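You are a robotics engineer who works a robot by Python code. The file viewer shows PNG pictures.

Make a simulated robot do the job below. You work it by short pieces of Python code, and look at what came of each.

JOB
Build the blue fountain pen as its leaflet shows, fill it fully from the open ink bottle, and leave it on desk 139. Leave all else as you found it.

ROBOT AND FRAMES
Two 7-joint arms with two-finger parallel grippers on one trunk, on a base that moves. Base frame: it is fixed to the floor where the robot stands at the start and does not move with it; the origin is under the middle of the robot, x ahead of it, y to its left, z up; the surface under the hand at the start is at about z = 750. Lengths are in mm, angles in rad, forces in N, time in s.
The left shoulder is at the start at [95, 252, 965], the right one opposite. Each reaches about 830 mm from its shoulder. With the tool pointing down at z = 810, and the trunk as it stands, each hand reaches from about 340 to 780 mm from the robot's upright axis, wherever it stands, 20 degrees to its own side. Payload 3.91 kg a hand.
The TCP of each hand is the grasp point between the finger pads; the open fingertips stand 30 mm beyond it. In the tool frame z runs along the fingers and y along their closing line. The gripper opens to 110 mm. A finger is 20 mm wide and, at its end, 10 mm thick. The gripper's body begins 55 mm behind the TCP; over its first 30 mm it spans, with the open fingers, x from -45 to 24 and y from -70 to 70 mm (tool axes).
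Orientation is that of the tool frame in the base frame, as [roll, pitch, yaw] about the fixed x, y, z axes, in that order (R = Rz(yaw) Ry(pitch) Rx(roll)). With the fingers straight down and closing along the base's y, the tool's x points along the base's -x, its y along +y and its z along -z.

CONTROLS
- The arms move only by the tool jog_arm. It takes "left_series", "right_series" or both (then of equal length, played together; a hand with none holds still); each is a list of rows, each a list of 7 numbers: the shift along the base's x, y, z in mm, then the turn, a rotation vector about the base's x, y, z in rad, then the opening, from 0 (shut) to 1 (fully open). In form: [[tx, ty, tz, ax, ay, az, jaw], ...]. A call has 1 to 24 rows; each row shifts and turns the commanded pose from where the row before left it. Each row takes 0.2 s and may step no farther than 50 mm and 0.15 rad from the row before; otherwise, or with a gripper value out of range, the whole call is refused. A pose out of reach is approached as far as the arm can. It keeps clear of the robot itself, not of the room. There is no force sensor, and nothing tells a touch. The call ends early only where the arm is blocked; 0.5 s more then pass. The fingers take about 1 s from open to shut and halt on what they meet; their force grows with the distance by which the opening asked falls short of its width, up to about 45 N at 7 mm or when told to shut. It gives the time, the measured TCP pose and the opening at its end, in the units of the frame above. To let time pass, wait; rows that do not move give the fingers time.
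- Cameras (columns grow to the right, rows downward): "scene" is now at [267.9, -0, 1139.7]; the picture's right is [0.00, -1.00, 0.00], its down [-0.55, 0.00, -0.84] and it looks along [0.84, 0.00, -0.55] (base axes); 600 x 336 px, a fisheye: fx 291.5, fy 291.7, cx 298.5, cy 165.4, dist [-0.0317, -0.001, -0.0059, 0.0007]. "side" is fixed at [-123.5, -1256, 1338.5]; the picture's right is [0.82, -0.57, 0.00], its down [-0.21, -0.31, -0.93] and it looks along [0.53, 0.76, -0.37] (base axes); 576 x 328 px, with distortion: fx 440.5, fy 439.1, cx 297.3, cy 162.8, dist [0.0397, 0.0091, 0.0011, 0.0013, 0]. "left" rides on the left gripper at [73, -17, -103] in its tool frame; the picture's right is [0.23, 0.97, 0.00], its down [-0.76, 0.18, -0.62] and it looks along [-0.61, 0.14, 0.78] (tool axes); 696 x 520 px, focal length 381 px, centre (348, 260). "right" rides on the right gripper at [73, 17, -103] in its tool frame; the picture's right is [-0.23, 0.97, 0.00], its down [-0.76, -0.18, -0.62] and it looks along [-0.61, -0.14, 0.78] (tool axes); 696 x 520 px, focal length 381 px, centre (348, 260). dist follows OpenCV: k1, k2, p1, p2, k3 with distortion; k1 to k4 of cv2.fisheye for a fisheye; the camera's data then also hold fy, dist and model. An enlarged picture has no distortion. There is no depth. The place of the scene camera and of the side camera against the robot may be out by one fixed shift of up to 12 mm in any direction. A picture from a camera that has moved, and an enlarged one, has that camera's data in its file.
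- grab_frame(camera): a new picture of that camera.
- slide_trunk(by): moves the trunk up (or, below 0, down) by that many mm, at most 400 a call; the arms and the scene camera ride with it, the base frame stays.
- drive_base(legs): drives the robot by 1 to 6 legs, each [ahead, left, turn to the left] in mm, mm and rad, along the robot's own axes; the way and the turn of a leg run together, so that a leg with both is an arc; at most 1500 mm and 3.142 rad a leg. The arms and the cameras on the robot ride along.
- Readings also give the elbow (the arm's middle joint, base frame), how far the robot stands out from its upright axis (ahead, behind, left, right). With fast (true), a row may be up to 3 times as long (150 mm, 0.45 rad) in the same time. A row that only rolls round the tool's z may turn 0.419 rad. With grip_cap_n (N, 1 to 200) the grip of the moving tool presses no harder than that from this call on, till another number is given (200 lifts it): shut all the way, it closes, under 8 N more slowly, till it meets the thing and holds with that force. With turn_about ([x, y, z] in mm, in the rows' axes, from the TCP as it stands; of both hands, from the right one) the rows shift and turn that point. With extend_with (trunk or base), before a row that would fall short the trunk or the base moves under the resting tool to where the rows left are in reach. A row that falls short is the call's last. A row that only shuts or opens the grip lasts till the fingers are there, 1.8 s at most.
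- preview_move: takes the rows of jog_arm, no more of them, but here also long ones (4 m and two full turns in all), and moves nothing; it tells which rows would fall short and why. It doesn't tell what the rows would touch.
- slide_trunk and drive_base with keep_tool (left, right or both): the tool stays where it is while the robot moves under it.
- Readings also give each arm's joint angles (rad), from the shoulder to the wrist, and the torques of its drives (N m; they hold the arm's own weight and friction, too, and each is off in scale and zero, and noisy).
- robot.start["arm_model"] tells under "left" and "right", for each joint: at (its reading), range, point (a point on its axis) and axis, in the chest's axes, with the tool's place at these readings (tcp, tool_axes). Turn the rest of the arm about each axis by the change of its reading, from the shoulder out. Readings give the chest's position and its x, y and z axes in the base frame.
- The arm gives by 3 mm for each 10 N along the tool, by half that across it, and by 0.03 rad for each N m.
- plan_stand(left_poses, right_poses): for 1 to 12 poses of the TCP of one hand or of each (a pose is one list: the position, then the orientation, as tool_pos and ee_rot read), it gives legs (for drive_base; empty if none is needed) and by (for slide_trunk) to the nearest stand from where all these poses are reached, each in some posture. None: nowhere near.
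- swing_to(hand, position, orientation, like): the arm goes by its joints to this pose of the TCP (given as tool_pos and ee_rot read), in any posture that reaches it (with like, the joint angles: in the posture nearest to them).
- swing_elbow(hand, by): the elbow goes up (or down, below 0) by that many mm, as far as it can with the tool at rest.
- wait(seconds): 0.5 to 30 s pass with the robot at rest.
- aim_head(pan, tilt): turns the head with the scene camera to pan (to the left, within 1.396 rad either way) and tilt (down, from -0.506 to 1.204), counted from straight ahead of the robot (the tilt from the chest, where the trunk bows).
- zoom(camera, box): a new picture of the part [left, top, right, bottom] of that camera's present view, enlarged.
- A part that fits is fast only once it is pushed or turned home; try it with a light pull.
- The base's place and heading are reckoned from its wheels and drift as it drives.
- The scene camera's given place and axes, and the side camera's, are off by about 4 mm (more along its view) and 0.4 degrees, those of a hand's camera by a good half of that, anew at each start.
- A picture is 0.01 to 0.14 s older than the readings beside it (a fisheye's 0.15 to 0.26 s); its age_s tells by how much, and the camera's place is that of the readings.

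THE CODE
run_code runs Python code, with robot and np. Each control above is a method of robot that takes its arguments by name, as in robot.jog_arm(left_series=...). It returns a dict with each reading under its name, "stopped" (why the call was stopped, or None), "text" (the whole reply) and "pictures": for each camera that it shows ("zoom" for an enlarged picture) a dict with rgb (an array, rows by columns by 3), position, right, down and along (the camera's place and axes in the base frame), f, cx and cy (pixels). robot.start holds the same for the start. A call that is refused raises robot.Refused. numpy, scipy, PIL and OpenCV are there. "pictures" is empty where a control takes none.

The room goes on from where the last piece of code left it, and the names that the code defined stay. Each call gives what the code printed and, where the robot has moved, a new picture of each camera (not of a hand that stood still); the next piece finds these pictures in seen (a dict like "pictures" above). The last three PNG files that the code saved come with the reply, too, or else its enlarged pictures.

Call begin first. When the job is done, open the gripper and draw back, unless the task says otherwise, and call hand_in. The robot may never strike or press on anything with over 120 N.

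Request:
begin()

```text
The code runs in /workdir/runs/start0.
time: 0.0
left_tool_pos: [351.7, 100.0, 1013.3]
left_ee_rot: [3.141, 0.0, 3.14]
left_width: 109.9
left_joint angles: [2.522, 0.454, -1.059, 2.058, 2.145, -1.972, 1.792]
left_joint torques: [14.51, -0.19, 5.37, -3.37, 0.07, -0.05, -0.08]
left_elbow: [385.1, 374.3, 1068.3]
right_tool_pos: [345.4, -258.8, 1065.3]
right_ee_rot: [3.142, 0.0, 3.14]
right_width: 110.1
right_joint angles: [0.529, 2.295, 0.84, 2.051, -0.637, 1.682, -2.234]
right_joint torques: [6.5, 7.13, 4.69, -5.69, 0.01, -0.08, 0.0]
right_elbow: [147.9, -488.1, 1199.3]
trunk travel left (down, up): [-223.0, 291.0]
robot x, y, heading: [0.3, 5.7, -0.003]
stands out: [460.0, 323.0, 447.0, 565.0]
chest position: [79.1, 0.0, 976.2]
chest axes: [[0.7918, 0.0, -0.6107], [0.0, 1.0, 0.0], [0.6107, 0.0, 0.7918]]
head pan, tilt: [0.0, 0.578]
at 0 s; pictures: scene, right, left, side
```

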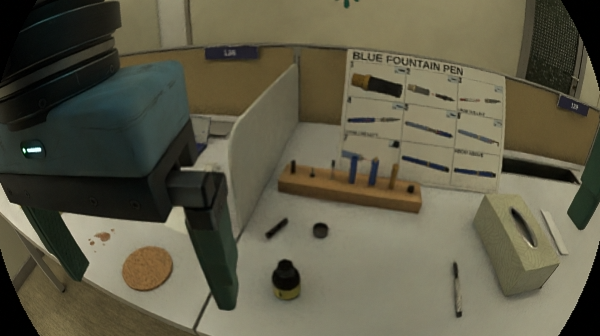

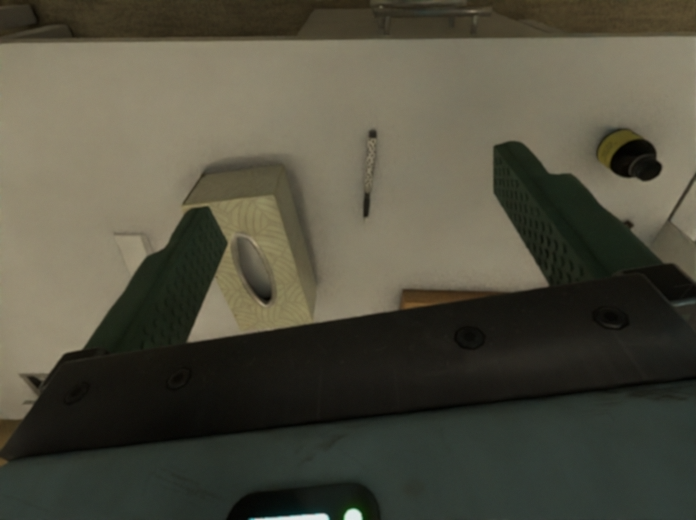

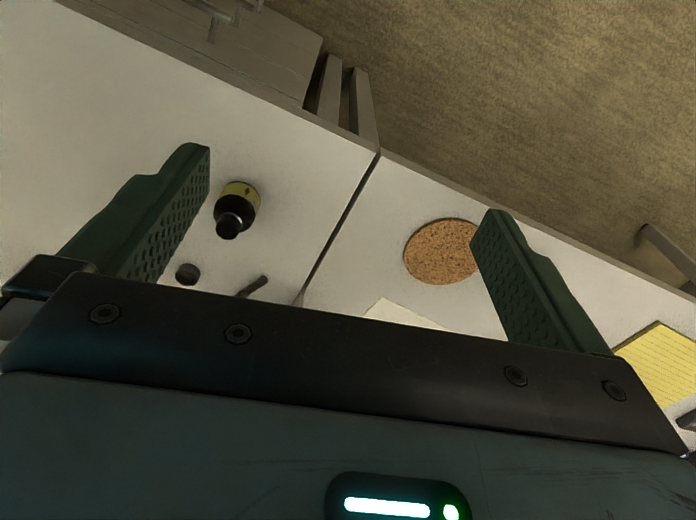

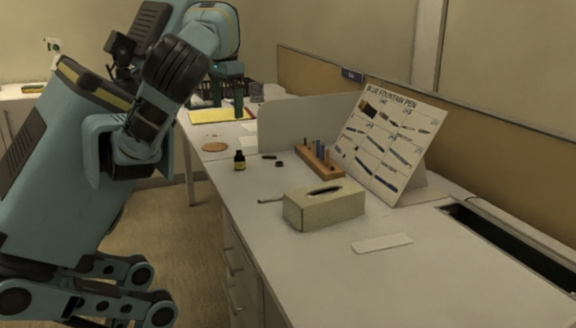

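```python
from PIL import Image
import cv2
def save(p,name):
    Image.fromarray(p['rgb'] if isinstance(p,dict) else p).save(name)
r=robot.zoom(camera='scene',box=[335,40,515,200]); save(r['pictures']['zoom'],'a.png'); print(r['text'])
r=robot.zoom(camera='scene',box=[260,140,430,245]); save(r['pictures']['zoom'],'b.png')
print(robot.start.keys()); print(robot.start['arm_model'])
```

```text
2.22 times; it has an f, cx and cy of its own
dict_keys(['stopped', 'text', 'time', 'left_tool_pos', 'left_ee_rot', 'left_width', 'left_joint angles', 'left_joint torques', 'left_elbow', 'right_tool_pos', 'right_ee_rot', 'right_width', 'right_joint angles', 'right_joint torques', 'right_elbow', 'trunk travel left (down, up)', 'robot x, y, heading', 'stands out', 'chest position', 'chest axes', 'head pan, tilt', 'pictures', 'arm_model'])
{'left': {'at': [2.52148, 0.45448, -1.05907, 2.05739, 2.14553, -1.97205, 1.79333], 'range': [[-1.15192, 2.96706], [-0.40143, 2.56563], [-2.56563, 2.56563], [0.03491, 2.51327], [-2.86234, 2.86234], [-2.00713, 2.00713], [-3.00197, 3.00197]], 'point': [[20.0, 182.0, 0.0], [20.0, 252.0, 0.0], [72.1, 295.8, 73.0], [188.5, 374.6, 261.2], [160.6, 287.0, 307.2], [77.0, 99.4, 345.8], [110.6, 99.4, 302.2]], 'axis': [[0.0, -1.0, 0.0], [-0.8138, 0.0, 0.5811], [-0.5222, -0.439, -0.7312], [0.8345, -0.44, -0.3318], [0.3998, 0.8977, -0.1849], [-0.7719, 0.221, -0.5961], [-0.6112, 0.0001, 0.7915]], 'slides': [False, False, False, False, False, False, False], 'tcp': [193.2, 99.4, 195.4], 'tool_axes': [[-0.7915, 0.0004, -0.6112], [0.0004, 1.0, 0.0002], [0.6112, -0.0001, -0.7915]]}, 'right': {'at': [0.52831, 2.29581, 0.8395, 2.05024, -0.63722, 1.68162, -2.23385], 'range': [[-1.15192, 2.96706], [-0.40143, 2.56563], [-2.56563, 2.56563], [0.03491, 2.51327], [-2.86234, 2.86234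], [-2.00713, 2.00713], [-3.00197, 3.00197]], 'point': [[20.0, -182.0, 0.0], [20.0, -252.0, 0.0], [-13.4, -326.7, 57.2], [-82.4, -486.3, 215.1], [-46.2, -422.4, 287.1], [40.9, -258.8, 383.5], [74.5, -258.8, 339.9]], 'axis': [[0.0, -1.0, 0.0], [-0.8637, 0.0, -0.5041], [-0.3343, -0.7485, 0.5727], [-0.8948, 0.4429, 0.0566], [0.4168, 0.7832, 0.4614], [-0.6239, 0.6157, -0.4813], [0.6109, 0.0001, -0.7917]], 'slides': [False, False, False, False, False, False, False], 'tcp': [157.0, -258.8, 233.0], 'tool_axes': [[-0.7917, 0.0002, -0.6109], [0.0001, 1.0, 0.0002], [0.6109, 0.0001, -0.7917]]}}
at 0 s; pictures: a.png, b.png
```

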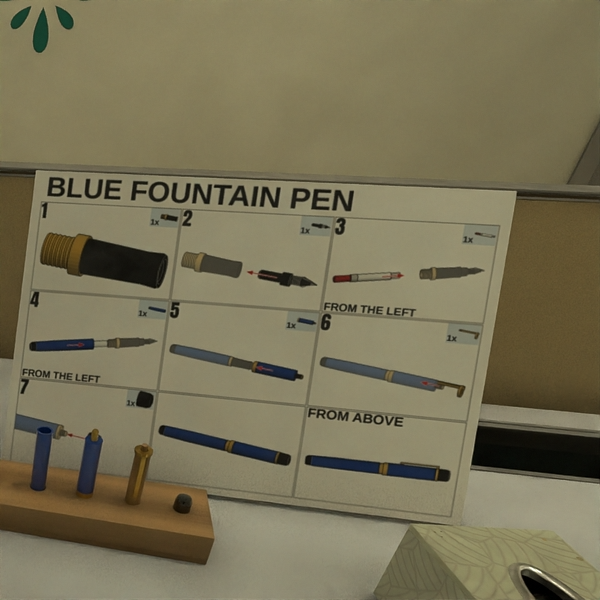

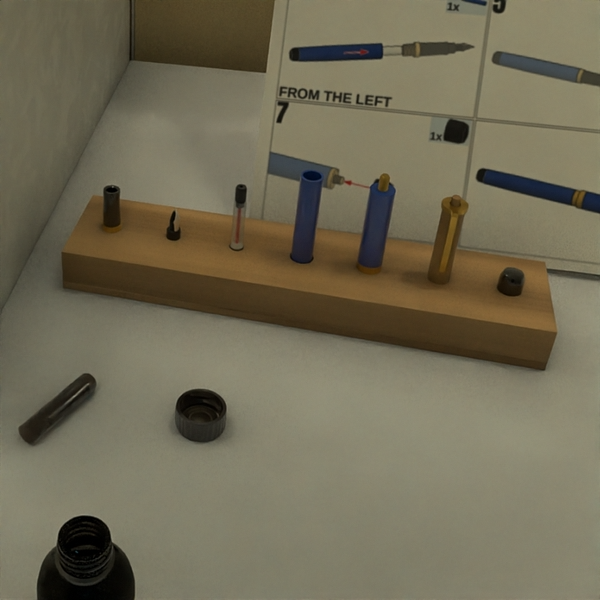

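```python
def zoom(cam,box,name=None):
    r=robot.zoom(camera=cam,box=[int(b) for b in box]); p=r['pictures']['zoom']
    if name: save(p,name)
    return p
zoom('scene',[345,62,435,128],'a.png')
zoom('scene',[425,65,510,145],'b.png')
zoom('scene',[340,100,435,175],'c.png')
```

```text
at 0 s; pictures: a.png, b.png, c.png
```

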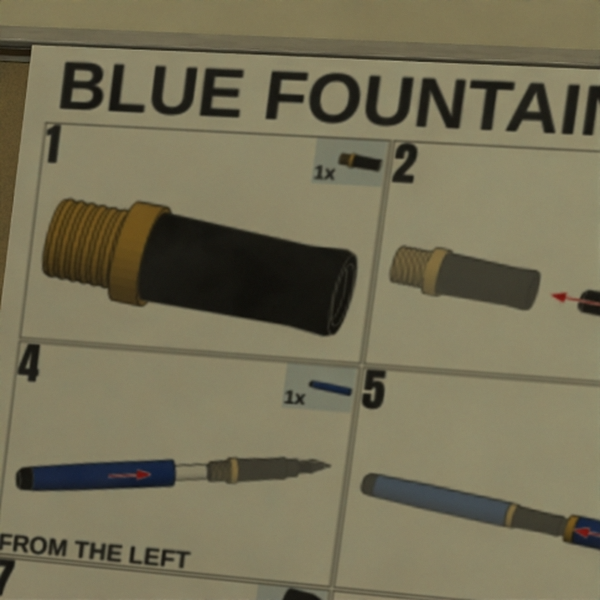

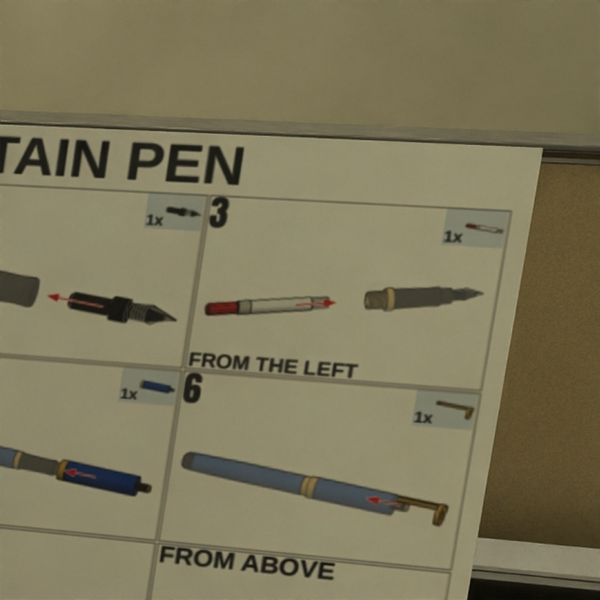

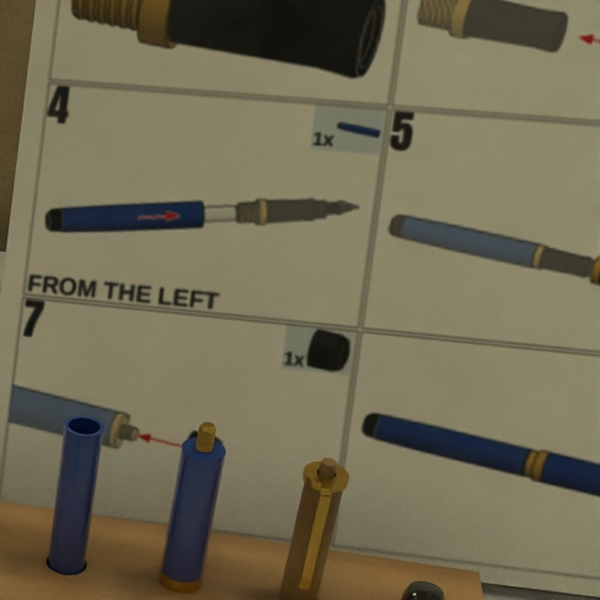

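```python
zoom('scene',[283,145,343,195],'a.png')
zoom('scene',[340,148,425,205],'b.png')
zoom('scene',[255,205,340,305],'c.png')
```

```text
at 0 s; pictures: a.png, b.png, c.png
```

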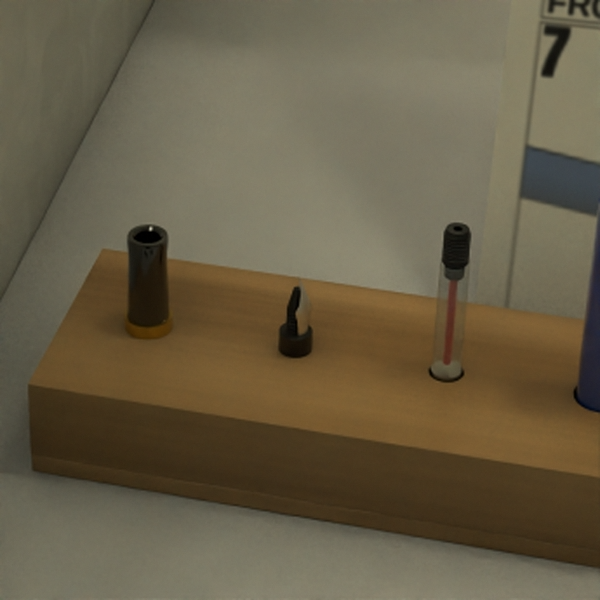

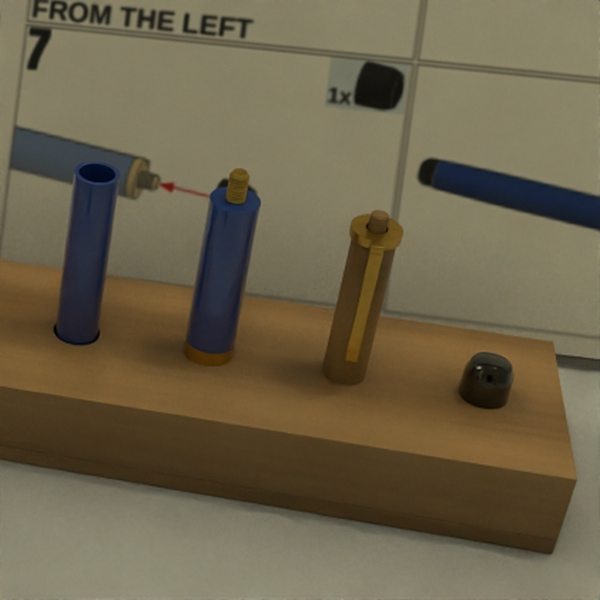

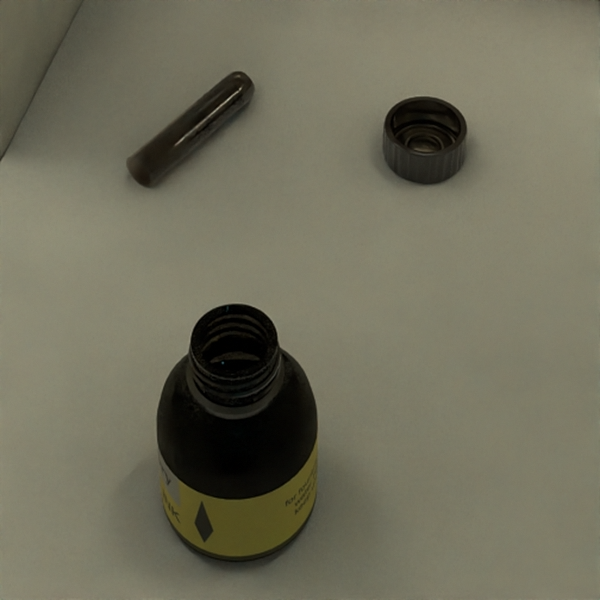

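```python
zoom('scene',[452,75,508,125],'a.png')
zoom('scene',[398,140,502,190],'b.png')
zoom('scene',[545,80,600,130],'c.png')
```

```text
at 0 s; pictures: a.png, b.png, c.png
```

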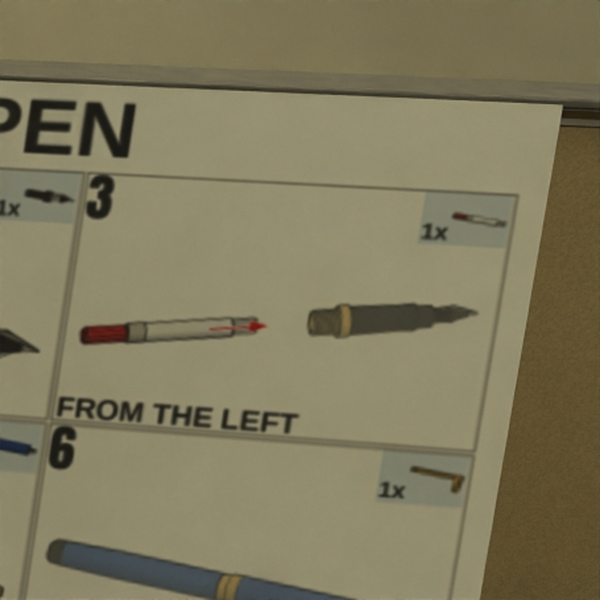

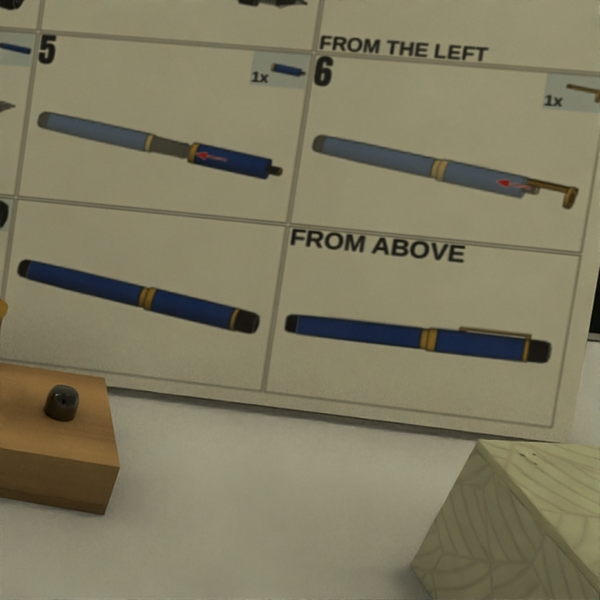

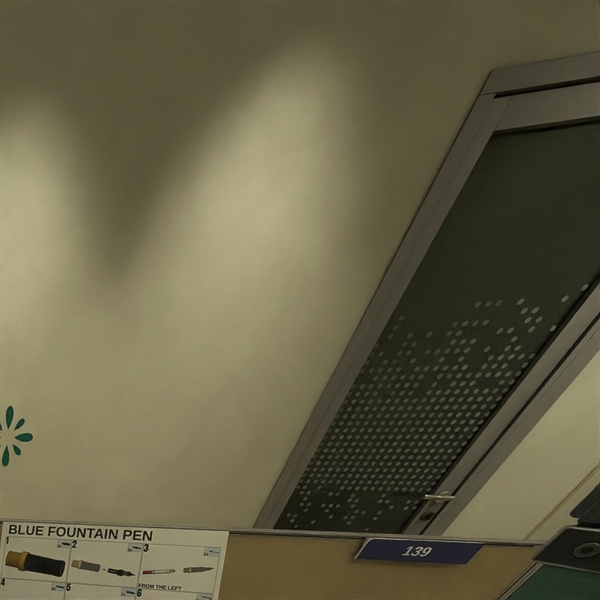

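```python
import time
from scipy.spatial.transform import Rotation as Rot
np.set_printoptions(precision=2,suppress=True,linewidth=150)
for k,p in robot.start['pictures'].items():
    print(k,{a:(b if a!='rgb' else b.shape) for a,b in p.items()})
def ray(p,u,v):
    f=p['f']; fy=p.get('fy',f)
    x=(u-p['cx'])/f; y=(v-p['cy'])/fy
    if p.get('dist') is not None and 'model' in p:
        K=np.array([[f,0,p['cx']],[0,fy,p['cy']],[0,0,1.]]); pt=np.array([[[u,v]]],float)
        if 'fish' in str(p['model']): x,y=cv2.fisheye.undistortPoints(pt,K,np.array(p['dist'],float))[0,0]
        else: x,y=cv2.undistortPoints(pt,K,np.array(p['dist'],float))[0,0]
    d=x*np.array(p['right'])+y*np.array(p['down'])+np.array(p['along'])
    return np.array(p['position'],float), d/np.linalg.norm(d)
def proj(p,X):
    d=np.array(X,float)-np.array(p['position']); c=np.array([d@p['right'],d@p['down'],d@p['along']])
    f=p['f']; fy=p.get('fy',f)
    if p.get('dist') is not None and 'model' in p:
        K=np.array([[f,0,p['cx']],[0,fy,p['cy']],[0,0,1.]])
        if 'fish' in str(p['model']): return cv2.fisheye.projectPoints(c.reshape(1,1,3),np.zeros(3),np.zeros(3),K,np.array(p['dist'],float))[0].ravel()
        return cv2.projectPoints(c.reshape(1,1,3),np.zeros(3),np.zeros(3),K,np.array(p['dist'],float))[0].ravel()
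    return np.array([p['cx']+f*c[0]/c[2],p['cy']+fy*c[1]/c[2]])
def onz(p,u,v,z):
    o,d=ray(p,u,v); return o+d*(z-o[2])/d[2]
def tri(*obs):
    A=np.zeros((3,3)); b=np.zeros(3); rs=[ray(*o) for o in obs]
    for o,d in rs:
        M=np.eye(3)-np.outer(d,d); A+=M; b+=M@o
    X=np.linalg.solve(A,b)
    return X,[round(float(np.linalg.norm(np.cross(X-o,d))),2) for o,d in rs]
S=robot.start['pictures']
print('bottle top',tri((S['scene'],286,265),(S['left'],228,228),(S['right'],647,168),(S['side'],239,150)))
print('bottle cap',tri((S['scene'],320,229),(S['left'],187,272),(S['side'],279,162)))
print('pen tip',tri((S['scene'],456,262),(S['right'],366,217)))
for n,uv in dict(rackFL=(278,190),rackFR=(419,213),bottle=(287,294),tissue=(507,296),tissue2=(541,290),div=(236,250),div2=(297,122),leafR=(497,192)).items(): print(n,onz(S['scene'],*uv,750))
p=zoom('scene',[283,145,343,195]); print({a:(b if a!='rgb' else b.shape) for a,b in p.items()})
```

```text
scene {'position': array([ 267.9,   -0. , 1139.7]), 'right': array([ 0., -1.,  0.]), 'down': array([-0.55,  0.  , -0.84]), 'along': array([ 0.84,  0.  , -0.55]), 'f': 291.5, 'cx': 298.5, 'cy': 165.4, 'fy': 291.7, 'dist': array([-0.03, -0.  , -0.01,  0.  ]), 'model': 'fisheye', 'age_s': 0.249, 'rgb': (336, 600, 3)}
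right {'position': array([ 273.6, -242.4, 1168. ]), 'right': array([ 0.23,  0.97, -0.  ]), 'down': array([ 0.76, -0.18,  0.62]), 'along': array([ 0.61, -0.14, -0.78]), 'f': 381.2, 'cx': 348.0, 'cy': 260.0, 'age_s': 0.051, 'rgb': (520, 696, 3)}
left {'position': array([ 280.2,   82.3, 1117.3]), 'right': array([-0.23,  0.97,  0.  ]), 'down': array([0.76, 0.18, 0.62]), 'along': array([ 0.61,  0.14, -0.78]), 'f': 381.2, 'cx': 348.0, 'cy': 260.0, 'age_s': 0.049, 'rgb': (520, 696, 3)}
side {'position': array([ -123.5, -1256. ,  1338.5]), 'right': array([ 0.82, -0.57,  0.  ]), 'down': array([-0.21, -0.31, -0.93]), 'along': array([ 0.53,  0.76, -0.37]), 'f': 440.5, 'cx': 297.3, 'cy': 162.8, 'fy': 439.1, 'dist': array([0.04, 0.01, 0.  , 0.  , 0.  ]), 'model': 'radial', 'age_s': 0.067, 'rgb': (328, 576, 3)}
bottle top (array([507.56,  15.49, 817.14]), [4.82, 5.09, 7.72, 6.89])
bottle cap (array([630.45, -40.35, 764.81]), [3.7, 9.88, 6.82])
pen tip (array([ 535.99, -278.53,  756.73]), [4.63, 4.63])
rackFL [768.02  44.62 750.  ]
rackFR [ 684.71 -250.75  750.  ]
bottle [506.53  17.56 750.  ]
tissue [ 448.86 -363.81  750.  ]
tissue2 [ 435.6 -457.6  750. ]
div [594.55 109.56 750.  ]
div2 [1120.89    4.81  750.  ]
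leafR [ 741.59 -507.32  750.  ]
{'position': array([ 267.9,   -0. , 1139.7]), 'right': array([ 0., -1.,  0.]), 'down': array([-0.55,  0.  , -0.84]), 'along': array([ 0.84,  0.  , -0.55]), 'f': 2238.3, 'cx': 186.6, 'cy': 264.3, 'age_s': 0.249, 'rgb': (600, 600, 3)}
at 0 s; pictures: 013_zoom.png
```

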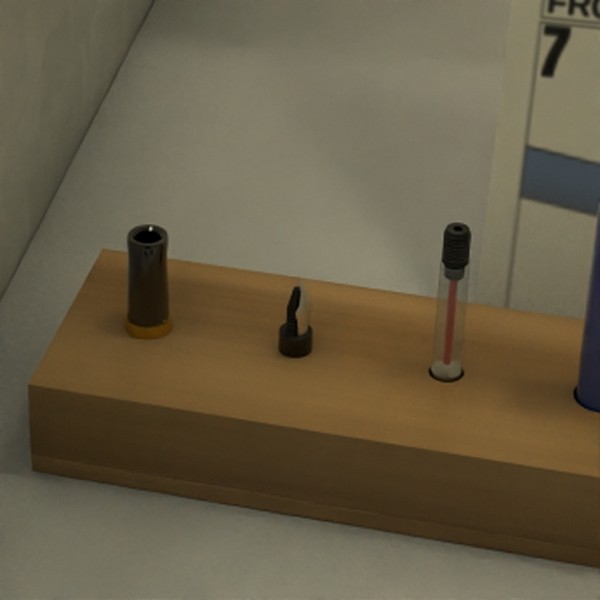

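```python
for uv in [(0,42),(350,39),(696,36)]: print('edge R',onz(S['right'],*uv,750))
for uv in [(55,0),(379,152),(696,293)]: print('edge L',onz(S['left'],*uv,750))
ST=dict(robot.start)
def upd(r):
    for k,v in r.items():
        if k not in('pictures','text'): ST[k]=v
    return r
def pos(h): return np.array(ST[h+'_tool_pos'],float)
def rot(h): return Rot.from_euler('xyz',ST[h+'_ee_rot'])
def eul(R): return [float(a) for a in R.as_euler('xyz')]
def frame(z,x=None,y=None):
    z=np.array(z,float); z/=np.linalg.norm(z)
    if x is not None:
        x=np.array(x,float); x-=z*(x@z); x/=np.linalg.norm(x); y=np.cross(z,x)
    else:
        y=np.array(y,float); y-=z*(y@z); y/=np.linalg.norm(y); x=np.cross(y,z)
    return Rot.from_matrix(np.c_[x,y,z])
def down(yaw=0): # yaw: turn of the default down pose about base z
    return Rot.from_rotvec([0,0,yaw])*frame([0,0,-1],x=[-1,0,0])
print(robot.plan_stand(right_poses=[[775,15,850]+eul(down()),[720,-225,820]+eul(down()),[510,15,900]+eul(down())])['text'])
zoom('side',[100,120,400,328],'a.png')
zoom('side',[0,0,328,328],'b.png')
```

```text
edge R [ 260.84 -583.77  750.  ]
edge R [ 334.78 -254.75  750.  ]
edge R [407.2   67.63 750.  ]
edge L [ 360.32 -138.28  750.  ]
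edge L [423.59 148.42 750.  ]
edge L [516.42 612.76 750.  ]
legs: [[75.0, 75.0, 0.0], [0.0, 0.0, 0.524]]
by: 0.0
at 0 s; pictures: scene, side, a.png, b.png
```

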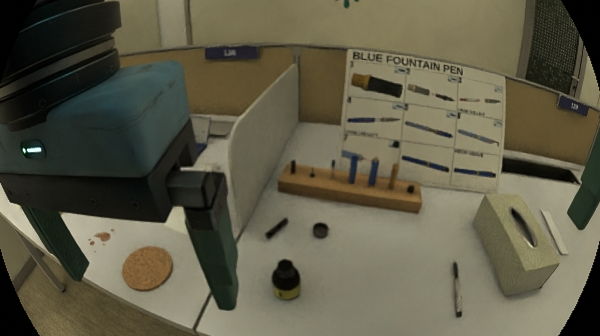

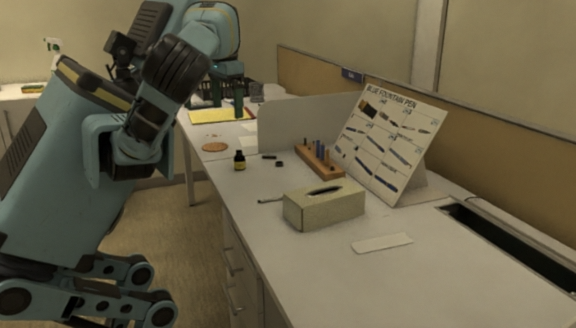

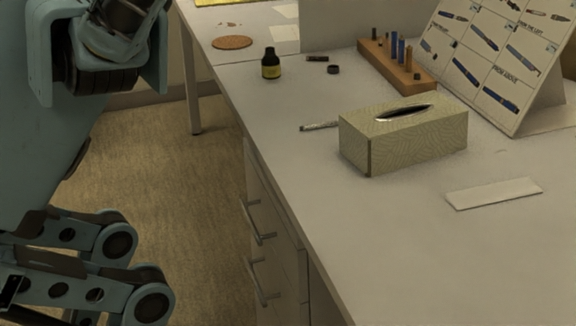

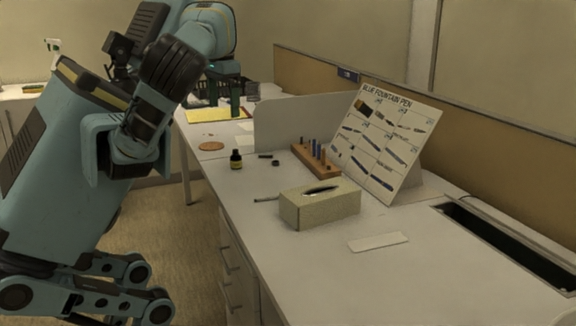

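```python
r=upd(robot.aim_head(pan=-0.2,tilt=1.2)); print(r['text'])
```

```text
time: 1.0
left_tool_pos: [351.7, 100.0, 1013.3]
left_ee_rot: [3.141, 0.0, 3.14]
left_width: 109.9
left_joint angles: [2.522, 0.454, -1.059, 2.058, 2.145, -1.972, 1.792]
left_joint torques: [14.56, -0.03, 5.37, -3.99, 0.01, -0.02, -0.05]
left_elbow: [385.1, 374.3, 1068.3]
right_tool_pos: [345.4, -258.8, 1065.3]
right_ee_rot: [3.142, 0.0, 3.14]
right_width: 110.1
right_joint angles: [0.529, 2.295, 0.84, 2.051, -0.637, 1.682, -2.234]
right_joint torques: [6.59, 7.07, 4.73, -5.68, 0.02, -0.06, -0.01]
right_elbow: [147.9, -488.1, 1199.3]
trunk travel left (down, up): [-223.0, 291.0]
robot x, y, heading: [0.3, 5.7, -0.003]
stands out: [460.0, 323.0, 447.0, 565.0]
chest position: [79.1, 0.0, 976.2]
chest axes: [[0.7918, 0.0, -0.6107], [0.0, 1.0, 0.0], [0.6107, 0.0, 0.7918]]
head pan, tilt: [-0.017, 0.637]
cut short: leg 1
at 1 s; pictures: scene, side
```

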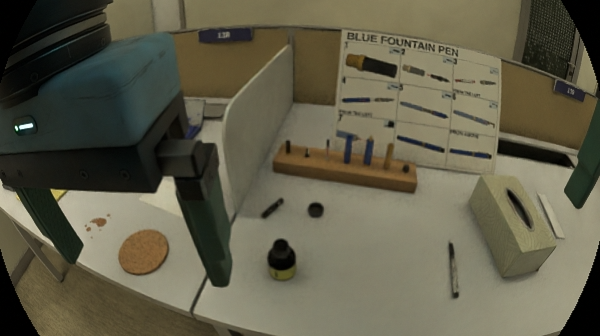

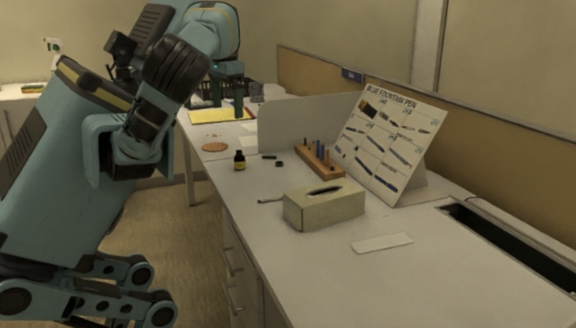

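```python
JAW={'left':1.0,'right':1.0}
def rows_to(p0,R0,p1,R1,jaw,step=40,astep=0.12,nmin=1):
    d=np.array(p1,float)-p0; rv=(R1*R0.inv()).as_rotvec()
    n=int(max(nmin,np.ceil(np.linalg.norm(d)/step),np.ceil(np.linalg.norm(rv)/astep)))
    return [[*map(float,d/n),*map(float,rv/n),float(jaw)] for i in range(n)]
LAST={}
def brief(r):
    if r.get('stopped'): print('STOPPED:',r['stopped'])
    for l in r['text'].split('\n'):
        if ':' in l and l.split(':')[0] in ST and l.split(':')[0]!='stopped': continue
        if l.strip(): print('  >',l)
def jog(h,rows,**kw):
    r=None
    for i in range(0,len(rows),24):
        r=upd(robot.jog_arm(**{h+'_series':rows[i:i+24]},**kw)); brief(r); LAST['r']=r
        if r.get('stopped'): break
    JAW[h]=rows[-1][6]
    return r
def state(h):
    print(h,pos(h),np.round(ST[h+'_ee_rot'],3).tolist(),'w',ST[h+'_width'],'q',ST[h+'_joint angles'],'elb',ST[h+'_elbow'])
def move(h,p=None,R=None,jaw=None,step=40,astep=0.12,nmin=1,**kw):
    p=pos(h) if p is None else p; R=rot(h) if R is None else R
    jaw=JAW[h] if jaw is None else jaw
    r=jog(h,rows_to(pos(h),rot(h),p,R,jaw,step,astep,nmin),**kw)
    e=pos(h)-np.array(p); ea=(rot(h)*R.inv()).as_rotvec()
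    print(h,'at',pos(h),'err',e,'aerr',np.round(ea,3).tolist(),'w',ST[h+'_width'])
    return r
move('left',[380,300,1030]); state('left')
r=upd(robot.aim_head(pan=-0.2,tilt=1.2)); brief(r); print(ST['head pan, tilt'])
```

```text
left at [ 380.8  300.3 1030.9] err [0.8 0.3 0.9] aerr [-0.001, 0.001, -0.001] w 109.9
left [ 380.8  300.3 1030.9] [-3.141, -0.001, 3.139] w 109.9 q [2.85, 1.087, -1.431, 2.04, 2.19, -2.016, 1.119] elb [240.4, 531.4, 1071.2]
[-0.199, 1.199]
at 4 s; pictures: scene, left, side
```

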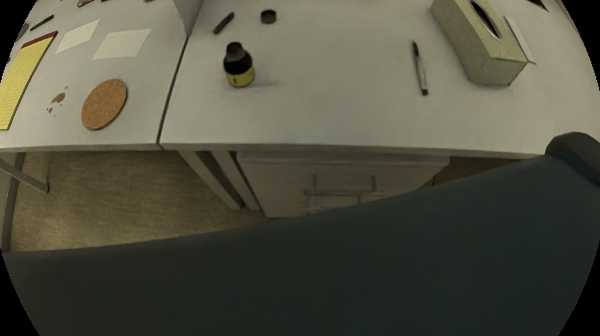

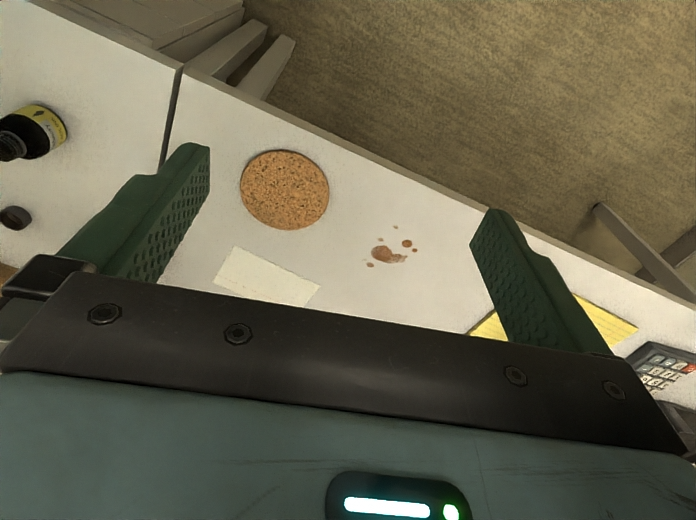

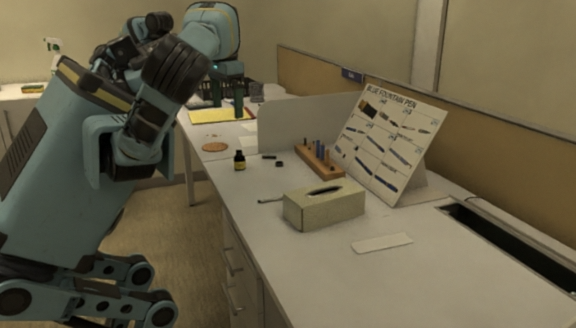

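```python
AM=robot.start['arm_model']
def chest():
    return np.array(ST['chest position'],float), np.array(ST['chest axes'],float).T
def fk_chest(h,q,full=False):
    m=AM[h]; R=np.eye(3); t=np.zeros(3); pts=[]; axs=[]
    for i in range(7):
        a=np.array(m['axis'][i]); a=a/np.linalg.norm(a); c=np.array(m['point'][i])
        pts.append(R@c+t); axs.append(R@a)
        Ri=Rot.from_rotvec(a*(q[i]-m['at'][i])).as_matrix()
        t=t+R@(c-Ri@c); R=R@Ri
    p=R@np.array(m['tcp'])+t; Rt=R@np.array(m['tool_axes']).T
    return (p,Rt,np.array(pts),np.array(axs)) if full else (p,Rt)
def fk(h,q,ch=None):
    c,C=ch or chest(); p,Rt,pts,axs=fk_chest(h,q,True)
    return C@p+c, C@Rt, pts@C.T+c, axs@C.T
for h in('left','right'):
    p,Rt,pts,_=fk(h,ST[h+'_joint angles']); print(p,pos(h),Rot.from_matrix(Rt).as_euler('xyz')); print(pts)
r=upd(robot.aim_head(pan=-0.2,tilt=0.7))
move('right',[330,-330,1030],Rot.from_rotvec([0,0.55,0])*down()); state('right')
```

```text
[ 380.43  300.9  1030.09] [ 380.7  299.9 1030.8] [ 3.14 -0.   -3.14]
[[  95.71  182.3   963.16]
 [  95.71  252.3   963.16]
 [ 133.61  340.6   990.15]
 [ 241.07  532.91 1071.68]
 [ 298.5   470.57 1129.86]
 [ 380.56  300.91 1220.15]
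 [ 380.46  300.88 1165.1 ]]
[ 346.03 -258.51 1065.76] [ 345.4 -258.8 1065.3] [ 3.14 -0.    3.14]
[[  95.71 -181.7   963.16]
 [  95.71 -251.7   963.16]
 [ 104.09 -326.32 1028.95]
 [ 145.58 -485.7  1196.41]
 [ 218.13 -421.96 1231.78]
 [ 346.08 -258.58 1255.84]
 [ 346.04 -258.56 1200.79]]
right at [ 330.5 -331.4 1030.8] err [ 0.5 -1.4  0.8] aerr [0.004, -0.001, -0.001] w 110.1
right [ 330.5 -331.4 1030.8] [3.137, -0.549, -3.14] w 110.1 q [0.382, 2.22, 0.653, 1.936, -0.51, 2.009, -2.372] elb [177.3, -510.3, 1166.5]
at 7 s; pictures: scene, right, side
```

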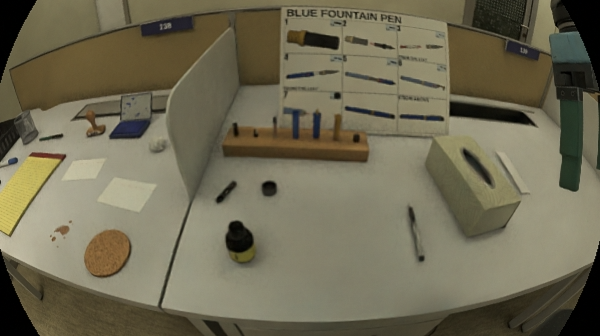

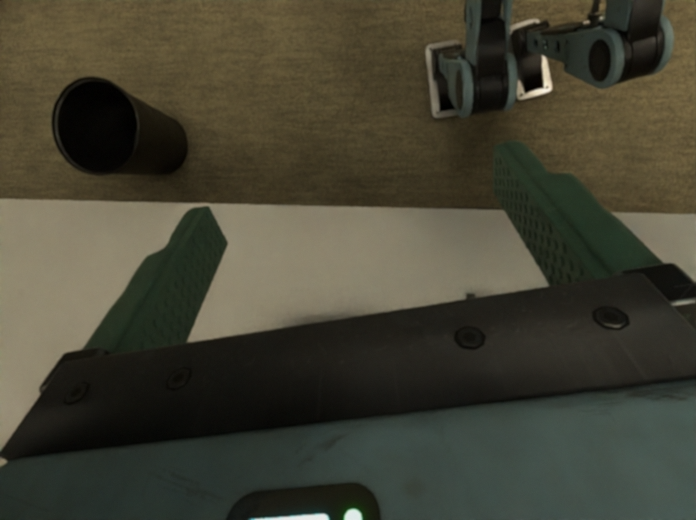

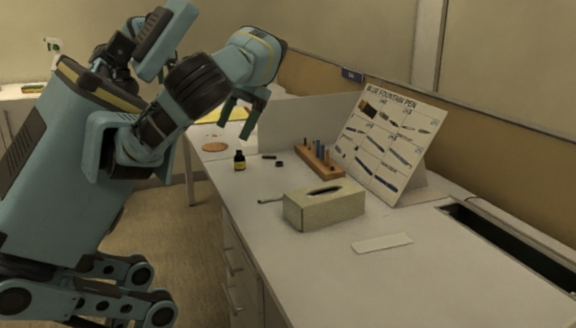

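```python
P=seen
print('foot',onz(P['right'],440,118,10),onz(P['right'],535,97,10))
print('knee R',tri((P['right'],490,112),(P['side'],176,310)))
print('knee L',tri((P['right'],625,80),(P['side'],153,272)))
print('bin',onz(P['right'],160,150,0))
for uv in [(0,199),(696,213)]: print('edge',onz(P['right'],*uv,750))
def ony(p,u,v,y):
    o,d=ray(p,u,v); return o+d*(y-o[1])/d[1]
for uv in [(100,240),(108,215),(130,170),(167,150)]: print(ony(P['side'],*uv,0))
for uv in [(226,248),(233,272),(232,305)]: print('handle',ony(P['side'],*uv,-150),ony(P['side'],*uv,-250))
print(ST['stands out'],ST['chest position'],ST['robot x, y, heading'])
```

```text
foot [  98.51 -137.81   10.  ] [100.44 120.31  10.  ]
knee R (array([ 191.21, -111.75,  393.69]), [9.23, 9.23])
knee L (array([191.25, 113.15, 404.95]), [9.86, 9.86])
bin [   0.95 -993.01    0.  ]
edge [ 220.88 -765.52  750.  ]
edge [383.61 -30.66 750.  ]
[ 38.29   0.   643.82]
[ 70.96   0.   716.61]
[149.66   0.   840.47]
[263.3    0.   879.06]
handle [ 366.15 -150.    574.12] [ 321.88 -250.    643.23]
handle [ 384.89 -150.    476.48] [ 338.93 -250.    554.42]
handle [ 373.98 -150.    350.08] [ 329.   -250.    439.45]
[494.0, 323.0, 603.0, 587.0] [77.3, -1.2, 977.1] [0.3, 5.7, -0.003]
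at 7 s; pictures: none, as the robot has not moved
```

```python
move('right',[350,-300,1050],down())
r=upd(robot.drive_base(legs=[[120,100,0]])); brief(r); print(ST['robot x, y, heading'],ST['chest position'])
r=upd(robot.aim_head(pan=-0.3,tilt=0.7)); state('left'); state('right')
```

```text
right at [ 350.5 -297.4 1048.9] err [ 0.5  2.6 -1.1] aerr [-0.002, -0.0, 0.003] w 110.1
[117.3, 103.0, -0.002] [198.1, 103.6, 976.5]
left [ 499.8  401.2 1030.4] [3.141, -0.001, 3.139] w 109.9 q [2.843, 1.087, -1.433, 2.046, 2.185, -2.012, 1.121] elb [359.4, 635.5, 1071.5]
right [ 467.2 -196.7 1049.5] [-3.139, -0.001, 3.139] w 110.1 q [0.548, 2.182, 0.778, 2.077, -0.726, 1.728, -2.281] elb [256.1, -410.1, 1172.1]
at 11 s; pictures: scene, right, left, side
```

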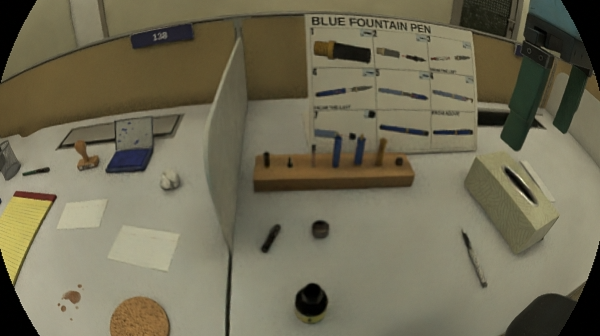

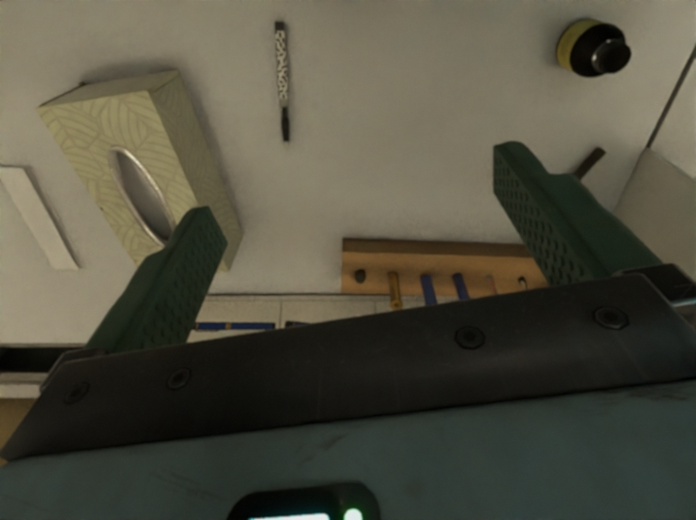

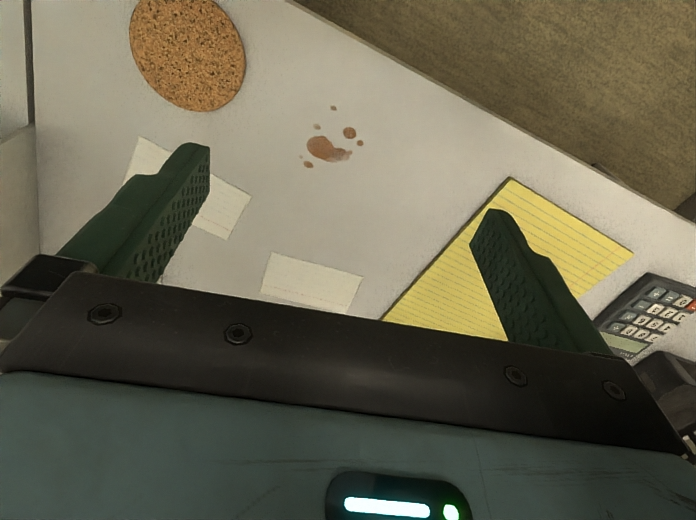

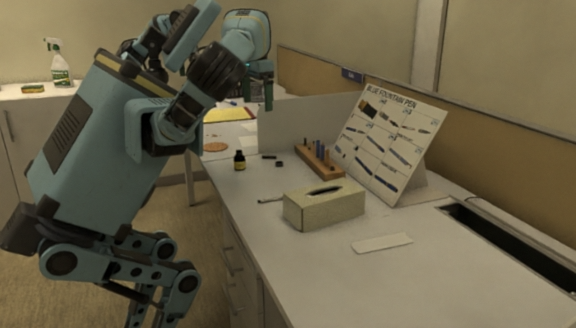

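```python
P=seen
print('divider top front',tri((P['side'],262,101),(P['scene'],207,135)))
print('leaflet top L',tri((P['side'],365,84),(P['scene'],305,14)),'R',tri((P['side'],447,111),(P['scene'],473,29)))
move('right',[600,-90,980],down(-0.25))
move('right',[680,-40,905],down(-0.25)); state('right')
V={}
V['r1']=robot.grab_frame(camera='right')['pictures']['right']
```

```text
divider top front (array([651.73,  93.51, 957.31]), [0.63, 0.63])
leaflet top L (array([ 949.76, -117.76, 1020.74]), [0.76, 0.76]) R (array([ 865.36, -530.05, 1026.42]), [0.53, 0.53])
right at [600.5 -90.5 982. ] err [ 0.5 -0.5  2. ] aerr [0.003, -0.001, 0.0] w 110.1
right at [657.1 -53.7 930.1] err [-22.9 -13.7  25.1] aerr [0.003, -0.003, 0.0] w 110.1
right [657.1 -53.7 930.1] [3.138, 0.002, 2.892] w 110.1 q [-0.545, 2.56, 1.527, 1.649, -1.248, 1.702, -1.813] elb [486.6, -306.6, 1071.5]
at 14 s; pictures: scene, right, side
```

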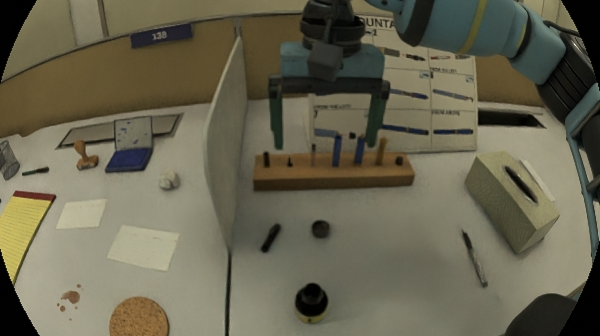

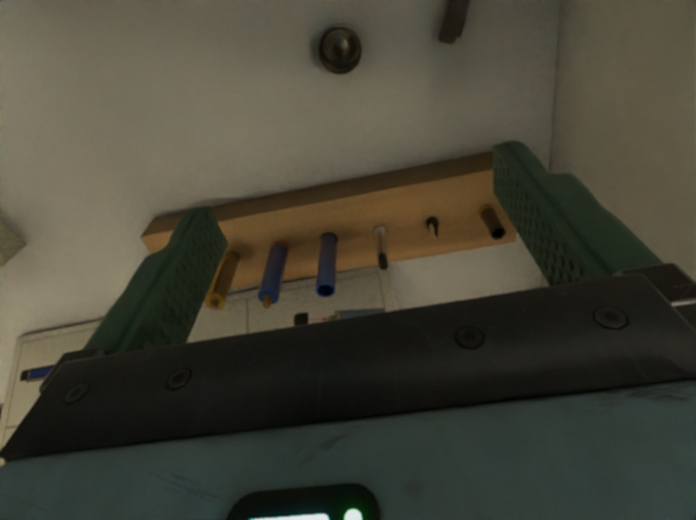

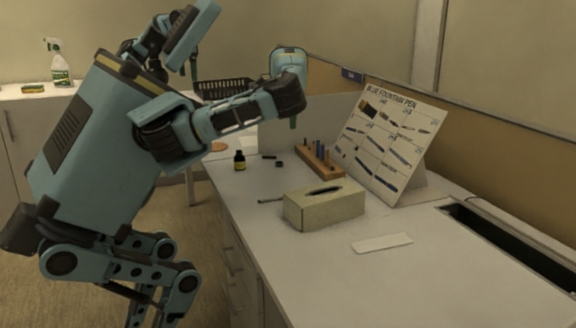

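```python
print(LAST['r']['text'][-400:])
from scipy.optimize import least_squares
def ik(h,p,R,q0,ch=None,w=0.02,marg=0.03):
    rg=np.array(AM[h]['range']); lo=rg[:,0]+marg; hi=rg[:,1]-marg
    Rm=R.as_matrix(); q0=np.clip(q0,lo+1e-4,hi-1e-4); ch=ch or chest()
    def f(q):
        pp,Rt,_,_=fk(h,q,ch)
        return np.r_[(pp-p)/10,Rot.from_matrix(Rt@Rm.T).as_rotvec()*20,w*(q-q0)]
    s=least_squares(f,q0,bounds=(lo,hi),max_nfev=60); r=f(s.x)
    return s.x,np.linalg.norm(r[:3])*10,np.linalg.norm(r[3:6])/20
def iks(h,p,R,n=24,ch=None,seed=0):
    rg=np.array(AM[h]['range']); rng=np.random.default_rng(seed); out=[]
    for i in range(n):
        q,e,ea=ik(h,np.array(p,float),R,rng.uniform(rg[:,0],rg[:,1]),ch)
        if e<2 and ea<0.01:
            out.append((min((q-rg[:,0]).min(),(rg[:,1]-q).min()),q,fk(h,q,ch)[2][3]))
    out.sort(key=lambda o:-o[0]); return out
t=time.time()
for p in ([775,15,830],[720,-225,815],[507,16,900]):
    print(p)
    for m,q,e in iks('right',p,down(-0.25))[:8]: print('  ',round(m,2),q,e.round())
print(time.time()-t)
zoom('right',[400,180,520,270],'a.png');zoom('right',[300,200,420,310],'b.png')
```

```text
he shoulder); short by 8.0 mm and 0.0 rad)
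right joints allow a turn about the tool's z of: [4.712, -1.222]
trunk travel left (down, up): [-224.0, 291.0]
robot x, y, heading: [117.6, 103.3, -0.002]
stands out: [588.0, 323.0, 602.0, 477.0]
chest position: [198.0, 103.7, 976.1]
chest axes: [[0.7919, -0.0023, -0.6107], [0.0028, 1.0, -0.0001], [0.6107, -0.0017, 0.7919]]
head pan, tilt: [-0.298, 0.698]
[775, 15, 830]
   0.45 [ 2.52  0.17 -1.97  1.02  2.   -1.44  1.01] [ 535. -177. 1049.]
   0.43 [ 2.39  0.2  -1.69  1.02 -1.39  1.58 -2.08] [ 541. -187. 1013.]
   0.38 [ 2.34  0.2  -1.6   1.02 -1.47  1.62 -2.08] [ 543. -188. 1001.]
   0.29 [ 2.25  0.2  -1.42  1.02 -1.63  1.72 -2.07] [ 545. -186.  977.]
   0.2 [ 2.68  0.06 -2.36  1.02  2.39 -1.27  0.89] [ 522. -147. 1091.]
   0.19 [ 2.16  0.18 -1.22  1.02  1.33 -1.82  1.05] [ 546. -180.  951.]
   0.16 [ 2.13  0.17 -1.17  1.02 -1.86  1.85 -2.1 ] [ 545. -177.  944.]
   0.07 [ 2.06  0.12 -0.99  1.02 -2.03  1.93 -2.13] [ 544. -166.  923.]
[720, -225, 815]
   0.4 [ 2.57  0.82 -1.97  1.48  1.82 -1.45  0.85] [ 450. -372. 1036.]
   0.27 [-0.78  2.29  1.49  1.48  1.66 -1.6   0.87] [ 453. -379.  994.]
   0.23 [-0.54  2.34  1.11  1.48 -1.3   1.42 -2.3 ] [ 450. -370. 1043.]
   0.22 [ 2.1   0.83 -1.25  1.48 -1.68  1.79 -2.27] [ 458. -375.  943.]
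   0.16 [-0.39  2.41  0.86  1.48  2.   -1.29  0.79] [ 450. -355. 1077.]
   0.09 [ 1.94  0.78 -1.    1.48 -1.82  1.92 -2.3 ] [ 462. -364.  908.]
   0.04 [-0.26  2.53  0.58  1.48  2.21 -1.14  0.7 ] [ 451. -327. 1117.]
   0.03 [ 1.88  0.74 -0.88  1.48  1.25 -1.98  0.83] [ 464. -357.  892.]
[507, 16, 900]
   0.37 [ 2.55  0.53 -1.48  2.14 -1.2   1.63 -1.26] [ 499. -291. 1062.]
   0.15 [ 2.3   0.48 -1.22  2.14 -1.3   1.86 -1.18] [ 520. -278.  996.]
   0.14 [ 2.83  0.52 -1.77  2.14 -1.07  1.39 -1.36] [ 467. -288. 1130.]
   0.06 [ 2.91  0.5  -1.86  2.14  2.12 -1.32  1.74] [ 456. -282. 1151.]
   0.03 [ 2.18  0.43 -1.09  2.14 -1.35  1.98 -1.15] [ 526. -264.  963.]
   0.03 [ 2.18  0.43 -1.09  2.14  1.79 -1.98  1.99] [ 526. -264.  963.]
   0.03 [ 2.94  0.49 -1.89  2.14  2.13 -1.3   1.72] [ 452. -280. 1157.]
   0.03 [ 2.18  0.43 -1.09  2.14  1.79 -1.98  1.99] [ 526. -264.  963.]
14.337768316268921
at 14 s; pictures: a.png, b.png
```

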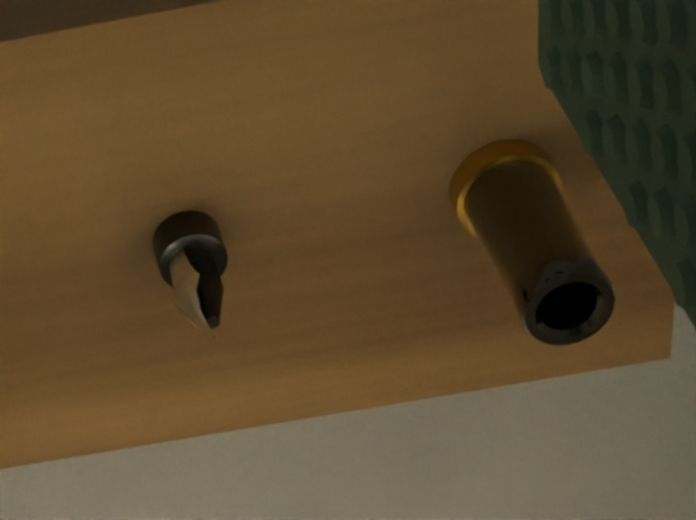

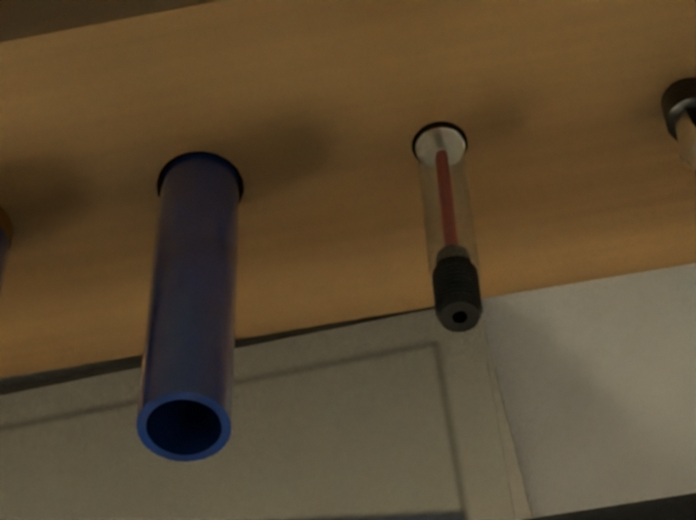

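```python
def brief(r):
    if r.get('stopped'): print('STOPPED:',r['stopped'])
    known=('time','left_tool','left_ee','left_width','left_joint','left_elbow','right_tool','right_ee','right_width','right_joint','right_elbow','trunk travel','robot x','stands out','chest','head pan','right joints allow','left joints allow')
    for l in r['text'].split('\n'):
        if l.strip() and not l.startswith(known): print('  >',l)
V['s1']=zoom('scene',[250,125,350,195])
move('right',[560,-150,1030],down(-0.25))
move('right',[450,-440,1030],down(-0.25)); state('right')
q,e,ea=ik('right',pos('right'),down(-0.25),np.array([2.5,1.2,-1.5,2.0,-1.2,1.6,-2.0])); print(q,e,ea,fk('right',q)[2][3])
q0=np.array(ST['right_joint angles'])
for s in np.linspace(0,1,7):
    p,Rt,pts,_=fk('right',q0+(q-q0)*s); print(p.round(),pts[3].round(),Rt[:,2])
```

```text
right at [ 557.7 -154.6 1029.4] err [-2.3 -4.6 -0.6] aerr [0.0, -0.002, -0.001] w 110.1
right at [ 449.9 -440.  1023.5] err [-0.1  0.  -6.5] aerr [0.0, -0.001, 0.005] w 110.1
right [ 449.9 -440.  1023.5] [3.141, 0.001, 2.897] w 110.1 q [1.257, 1.925, -0.105, 1.792, -1.134, 1.988, -2.71] elb [174.3, -462.3, 1075.5]
[ 1.24  1.94 -0.1   1.79 -1.13  1.98 -2.72] 0.0008868714465065611 3.853527416550385e-06 [ 172.28 -461.42 1080.25]
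[ 450. -439. 1022.] [ 174. -463. 1075.] [ 0.  0. -1.]
[ 450. -439. 1022.] [ 174. -463. 1076.] [ 0.  0. -1.]
[ 450. -439. 1022.] [ 173. -463. 1077.] [ 0.  0. -1.]
[ 450. -440. 1023.] [ 173. -462. 1078.] [ 0.  0. -1.]
[ 450. -440. 1023.] [ 173. -462. 1079.] [ 0.  0. -1.]
[ 450. -440. 1023.] [ 173. -462. 1079.] [ 0.  0. -1.]
[ 450. -440. 1023.] [ 172. -461. 1080.] [ 0.  0. -1.]
at 18 s; pictures: scene, right, side, 036_zoom.png
```

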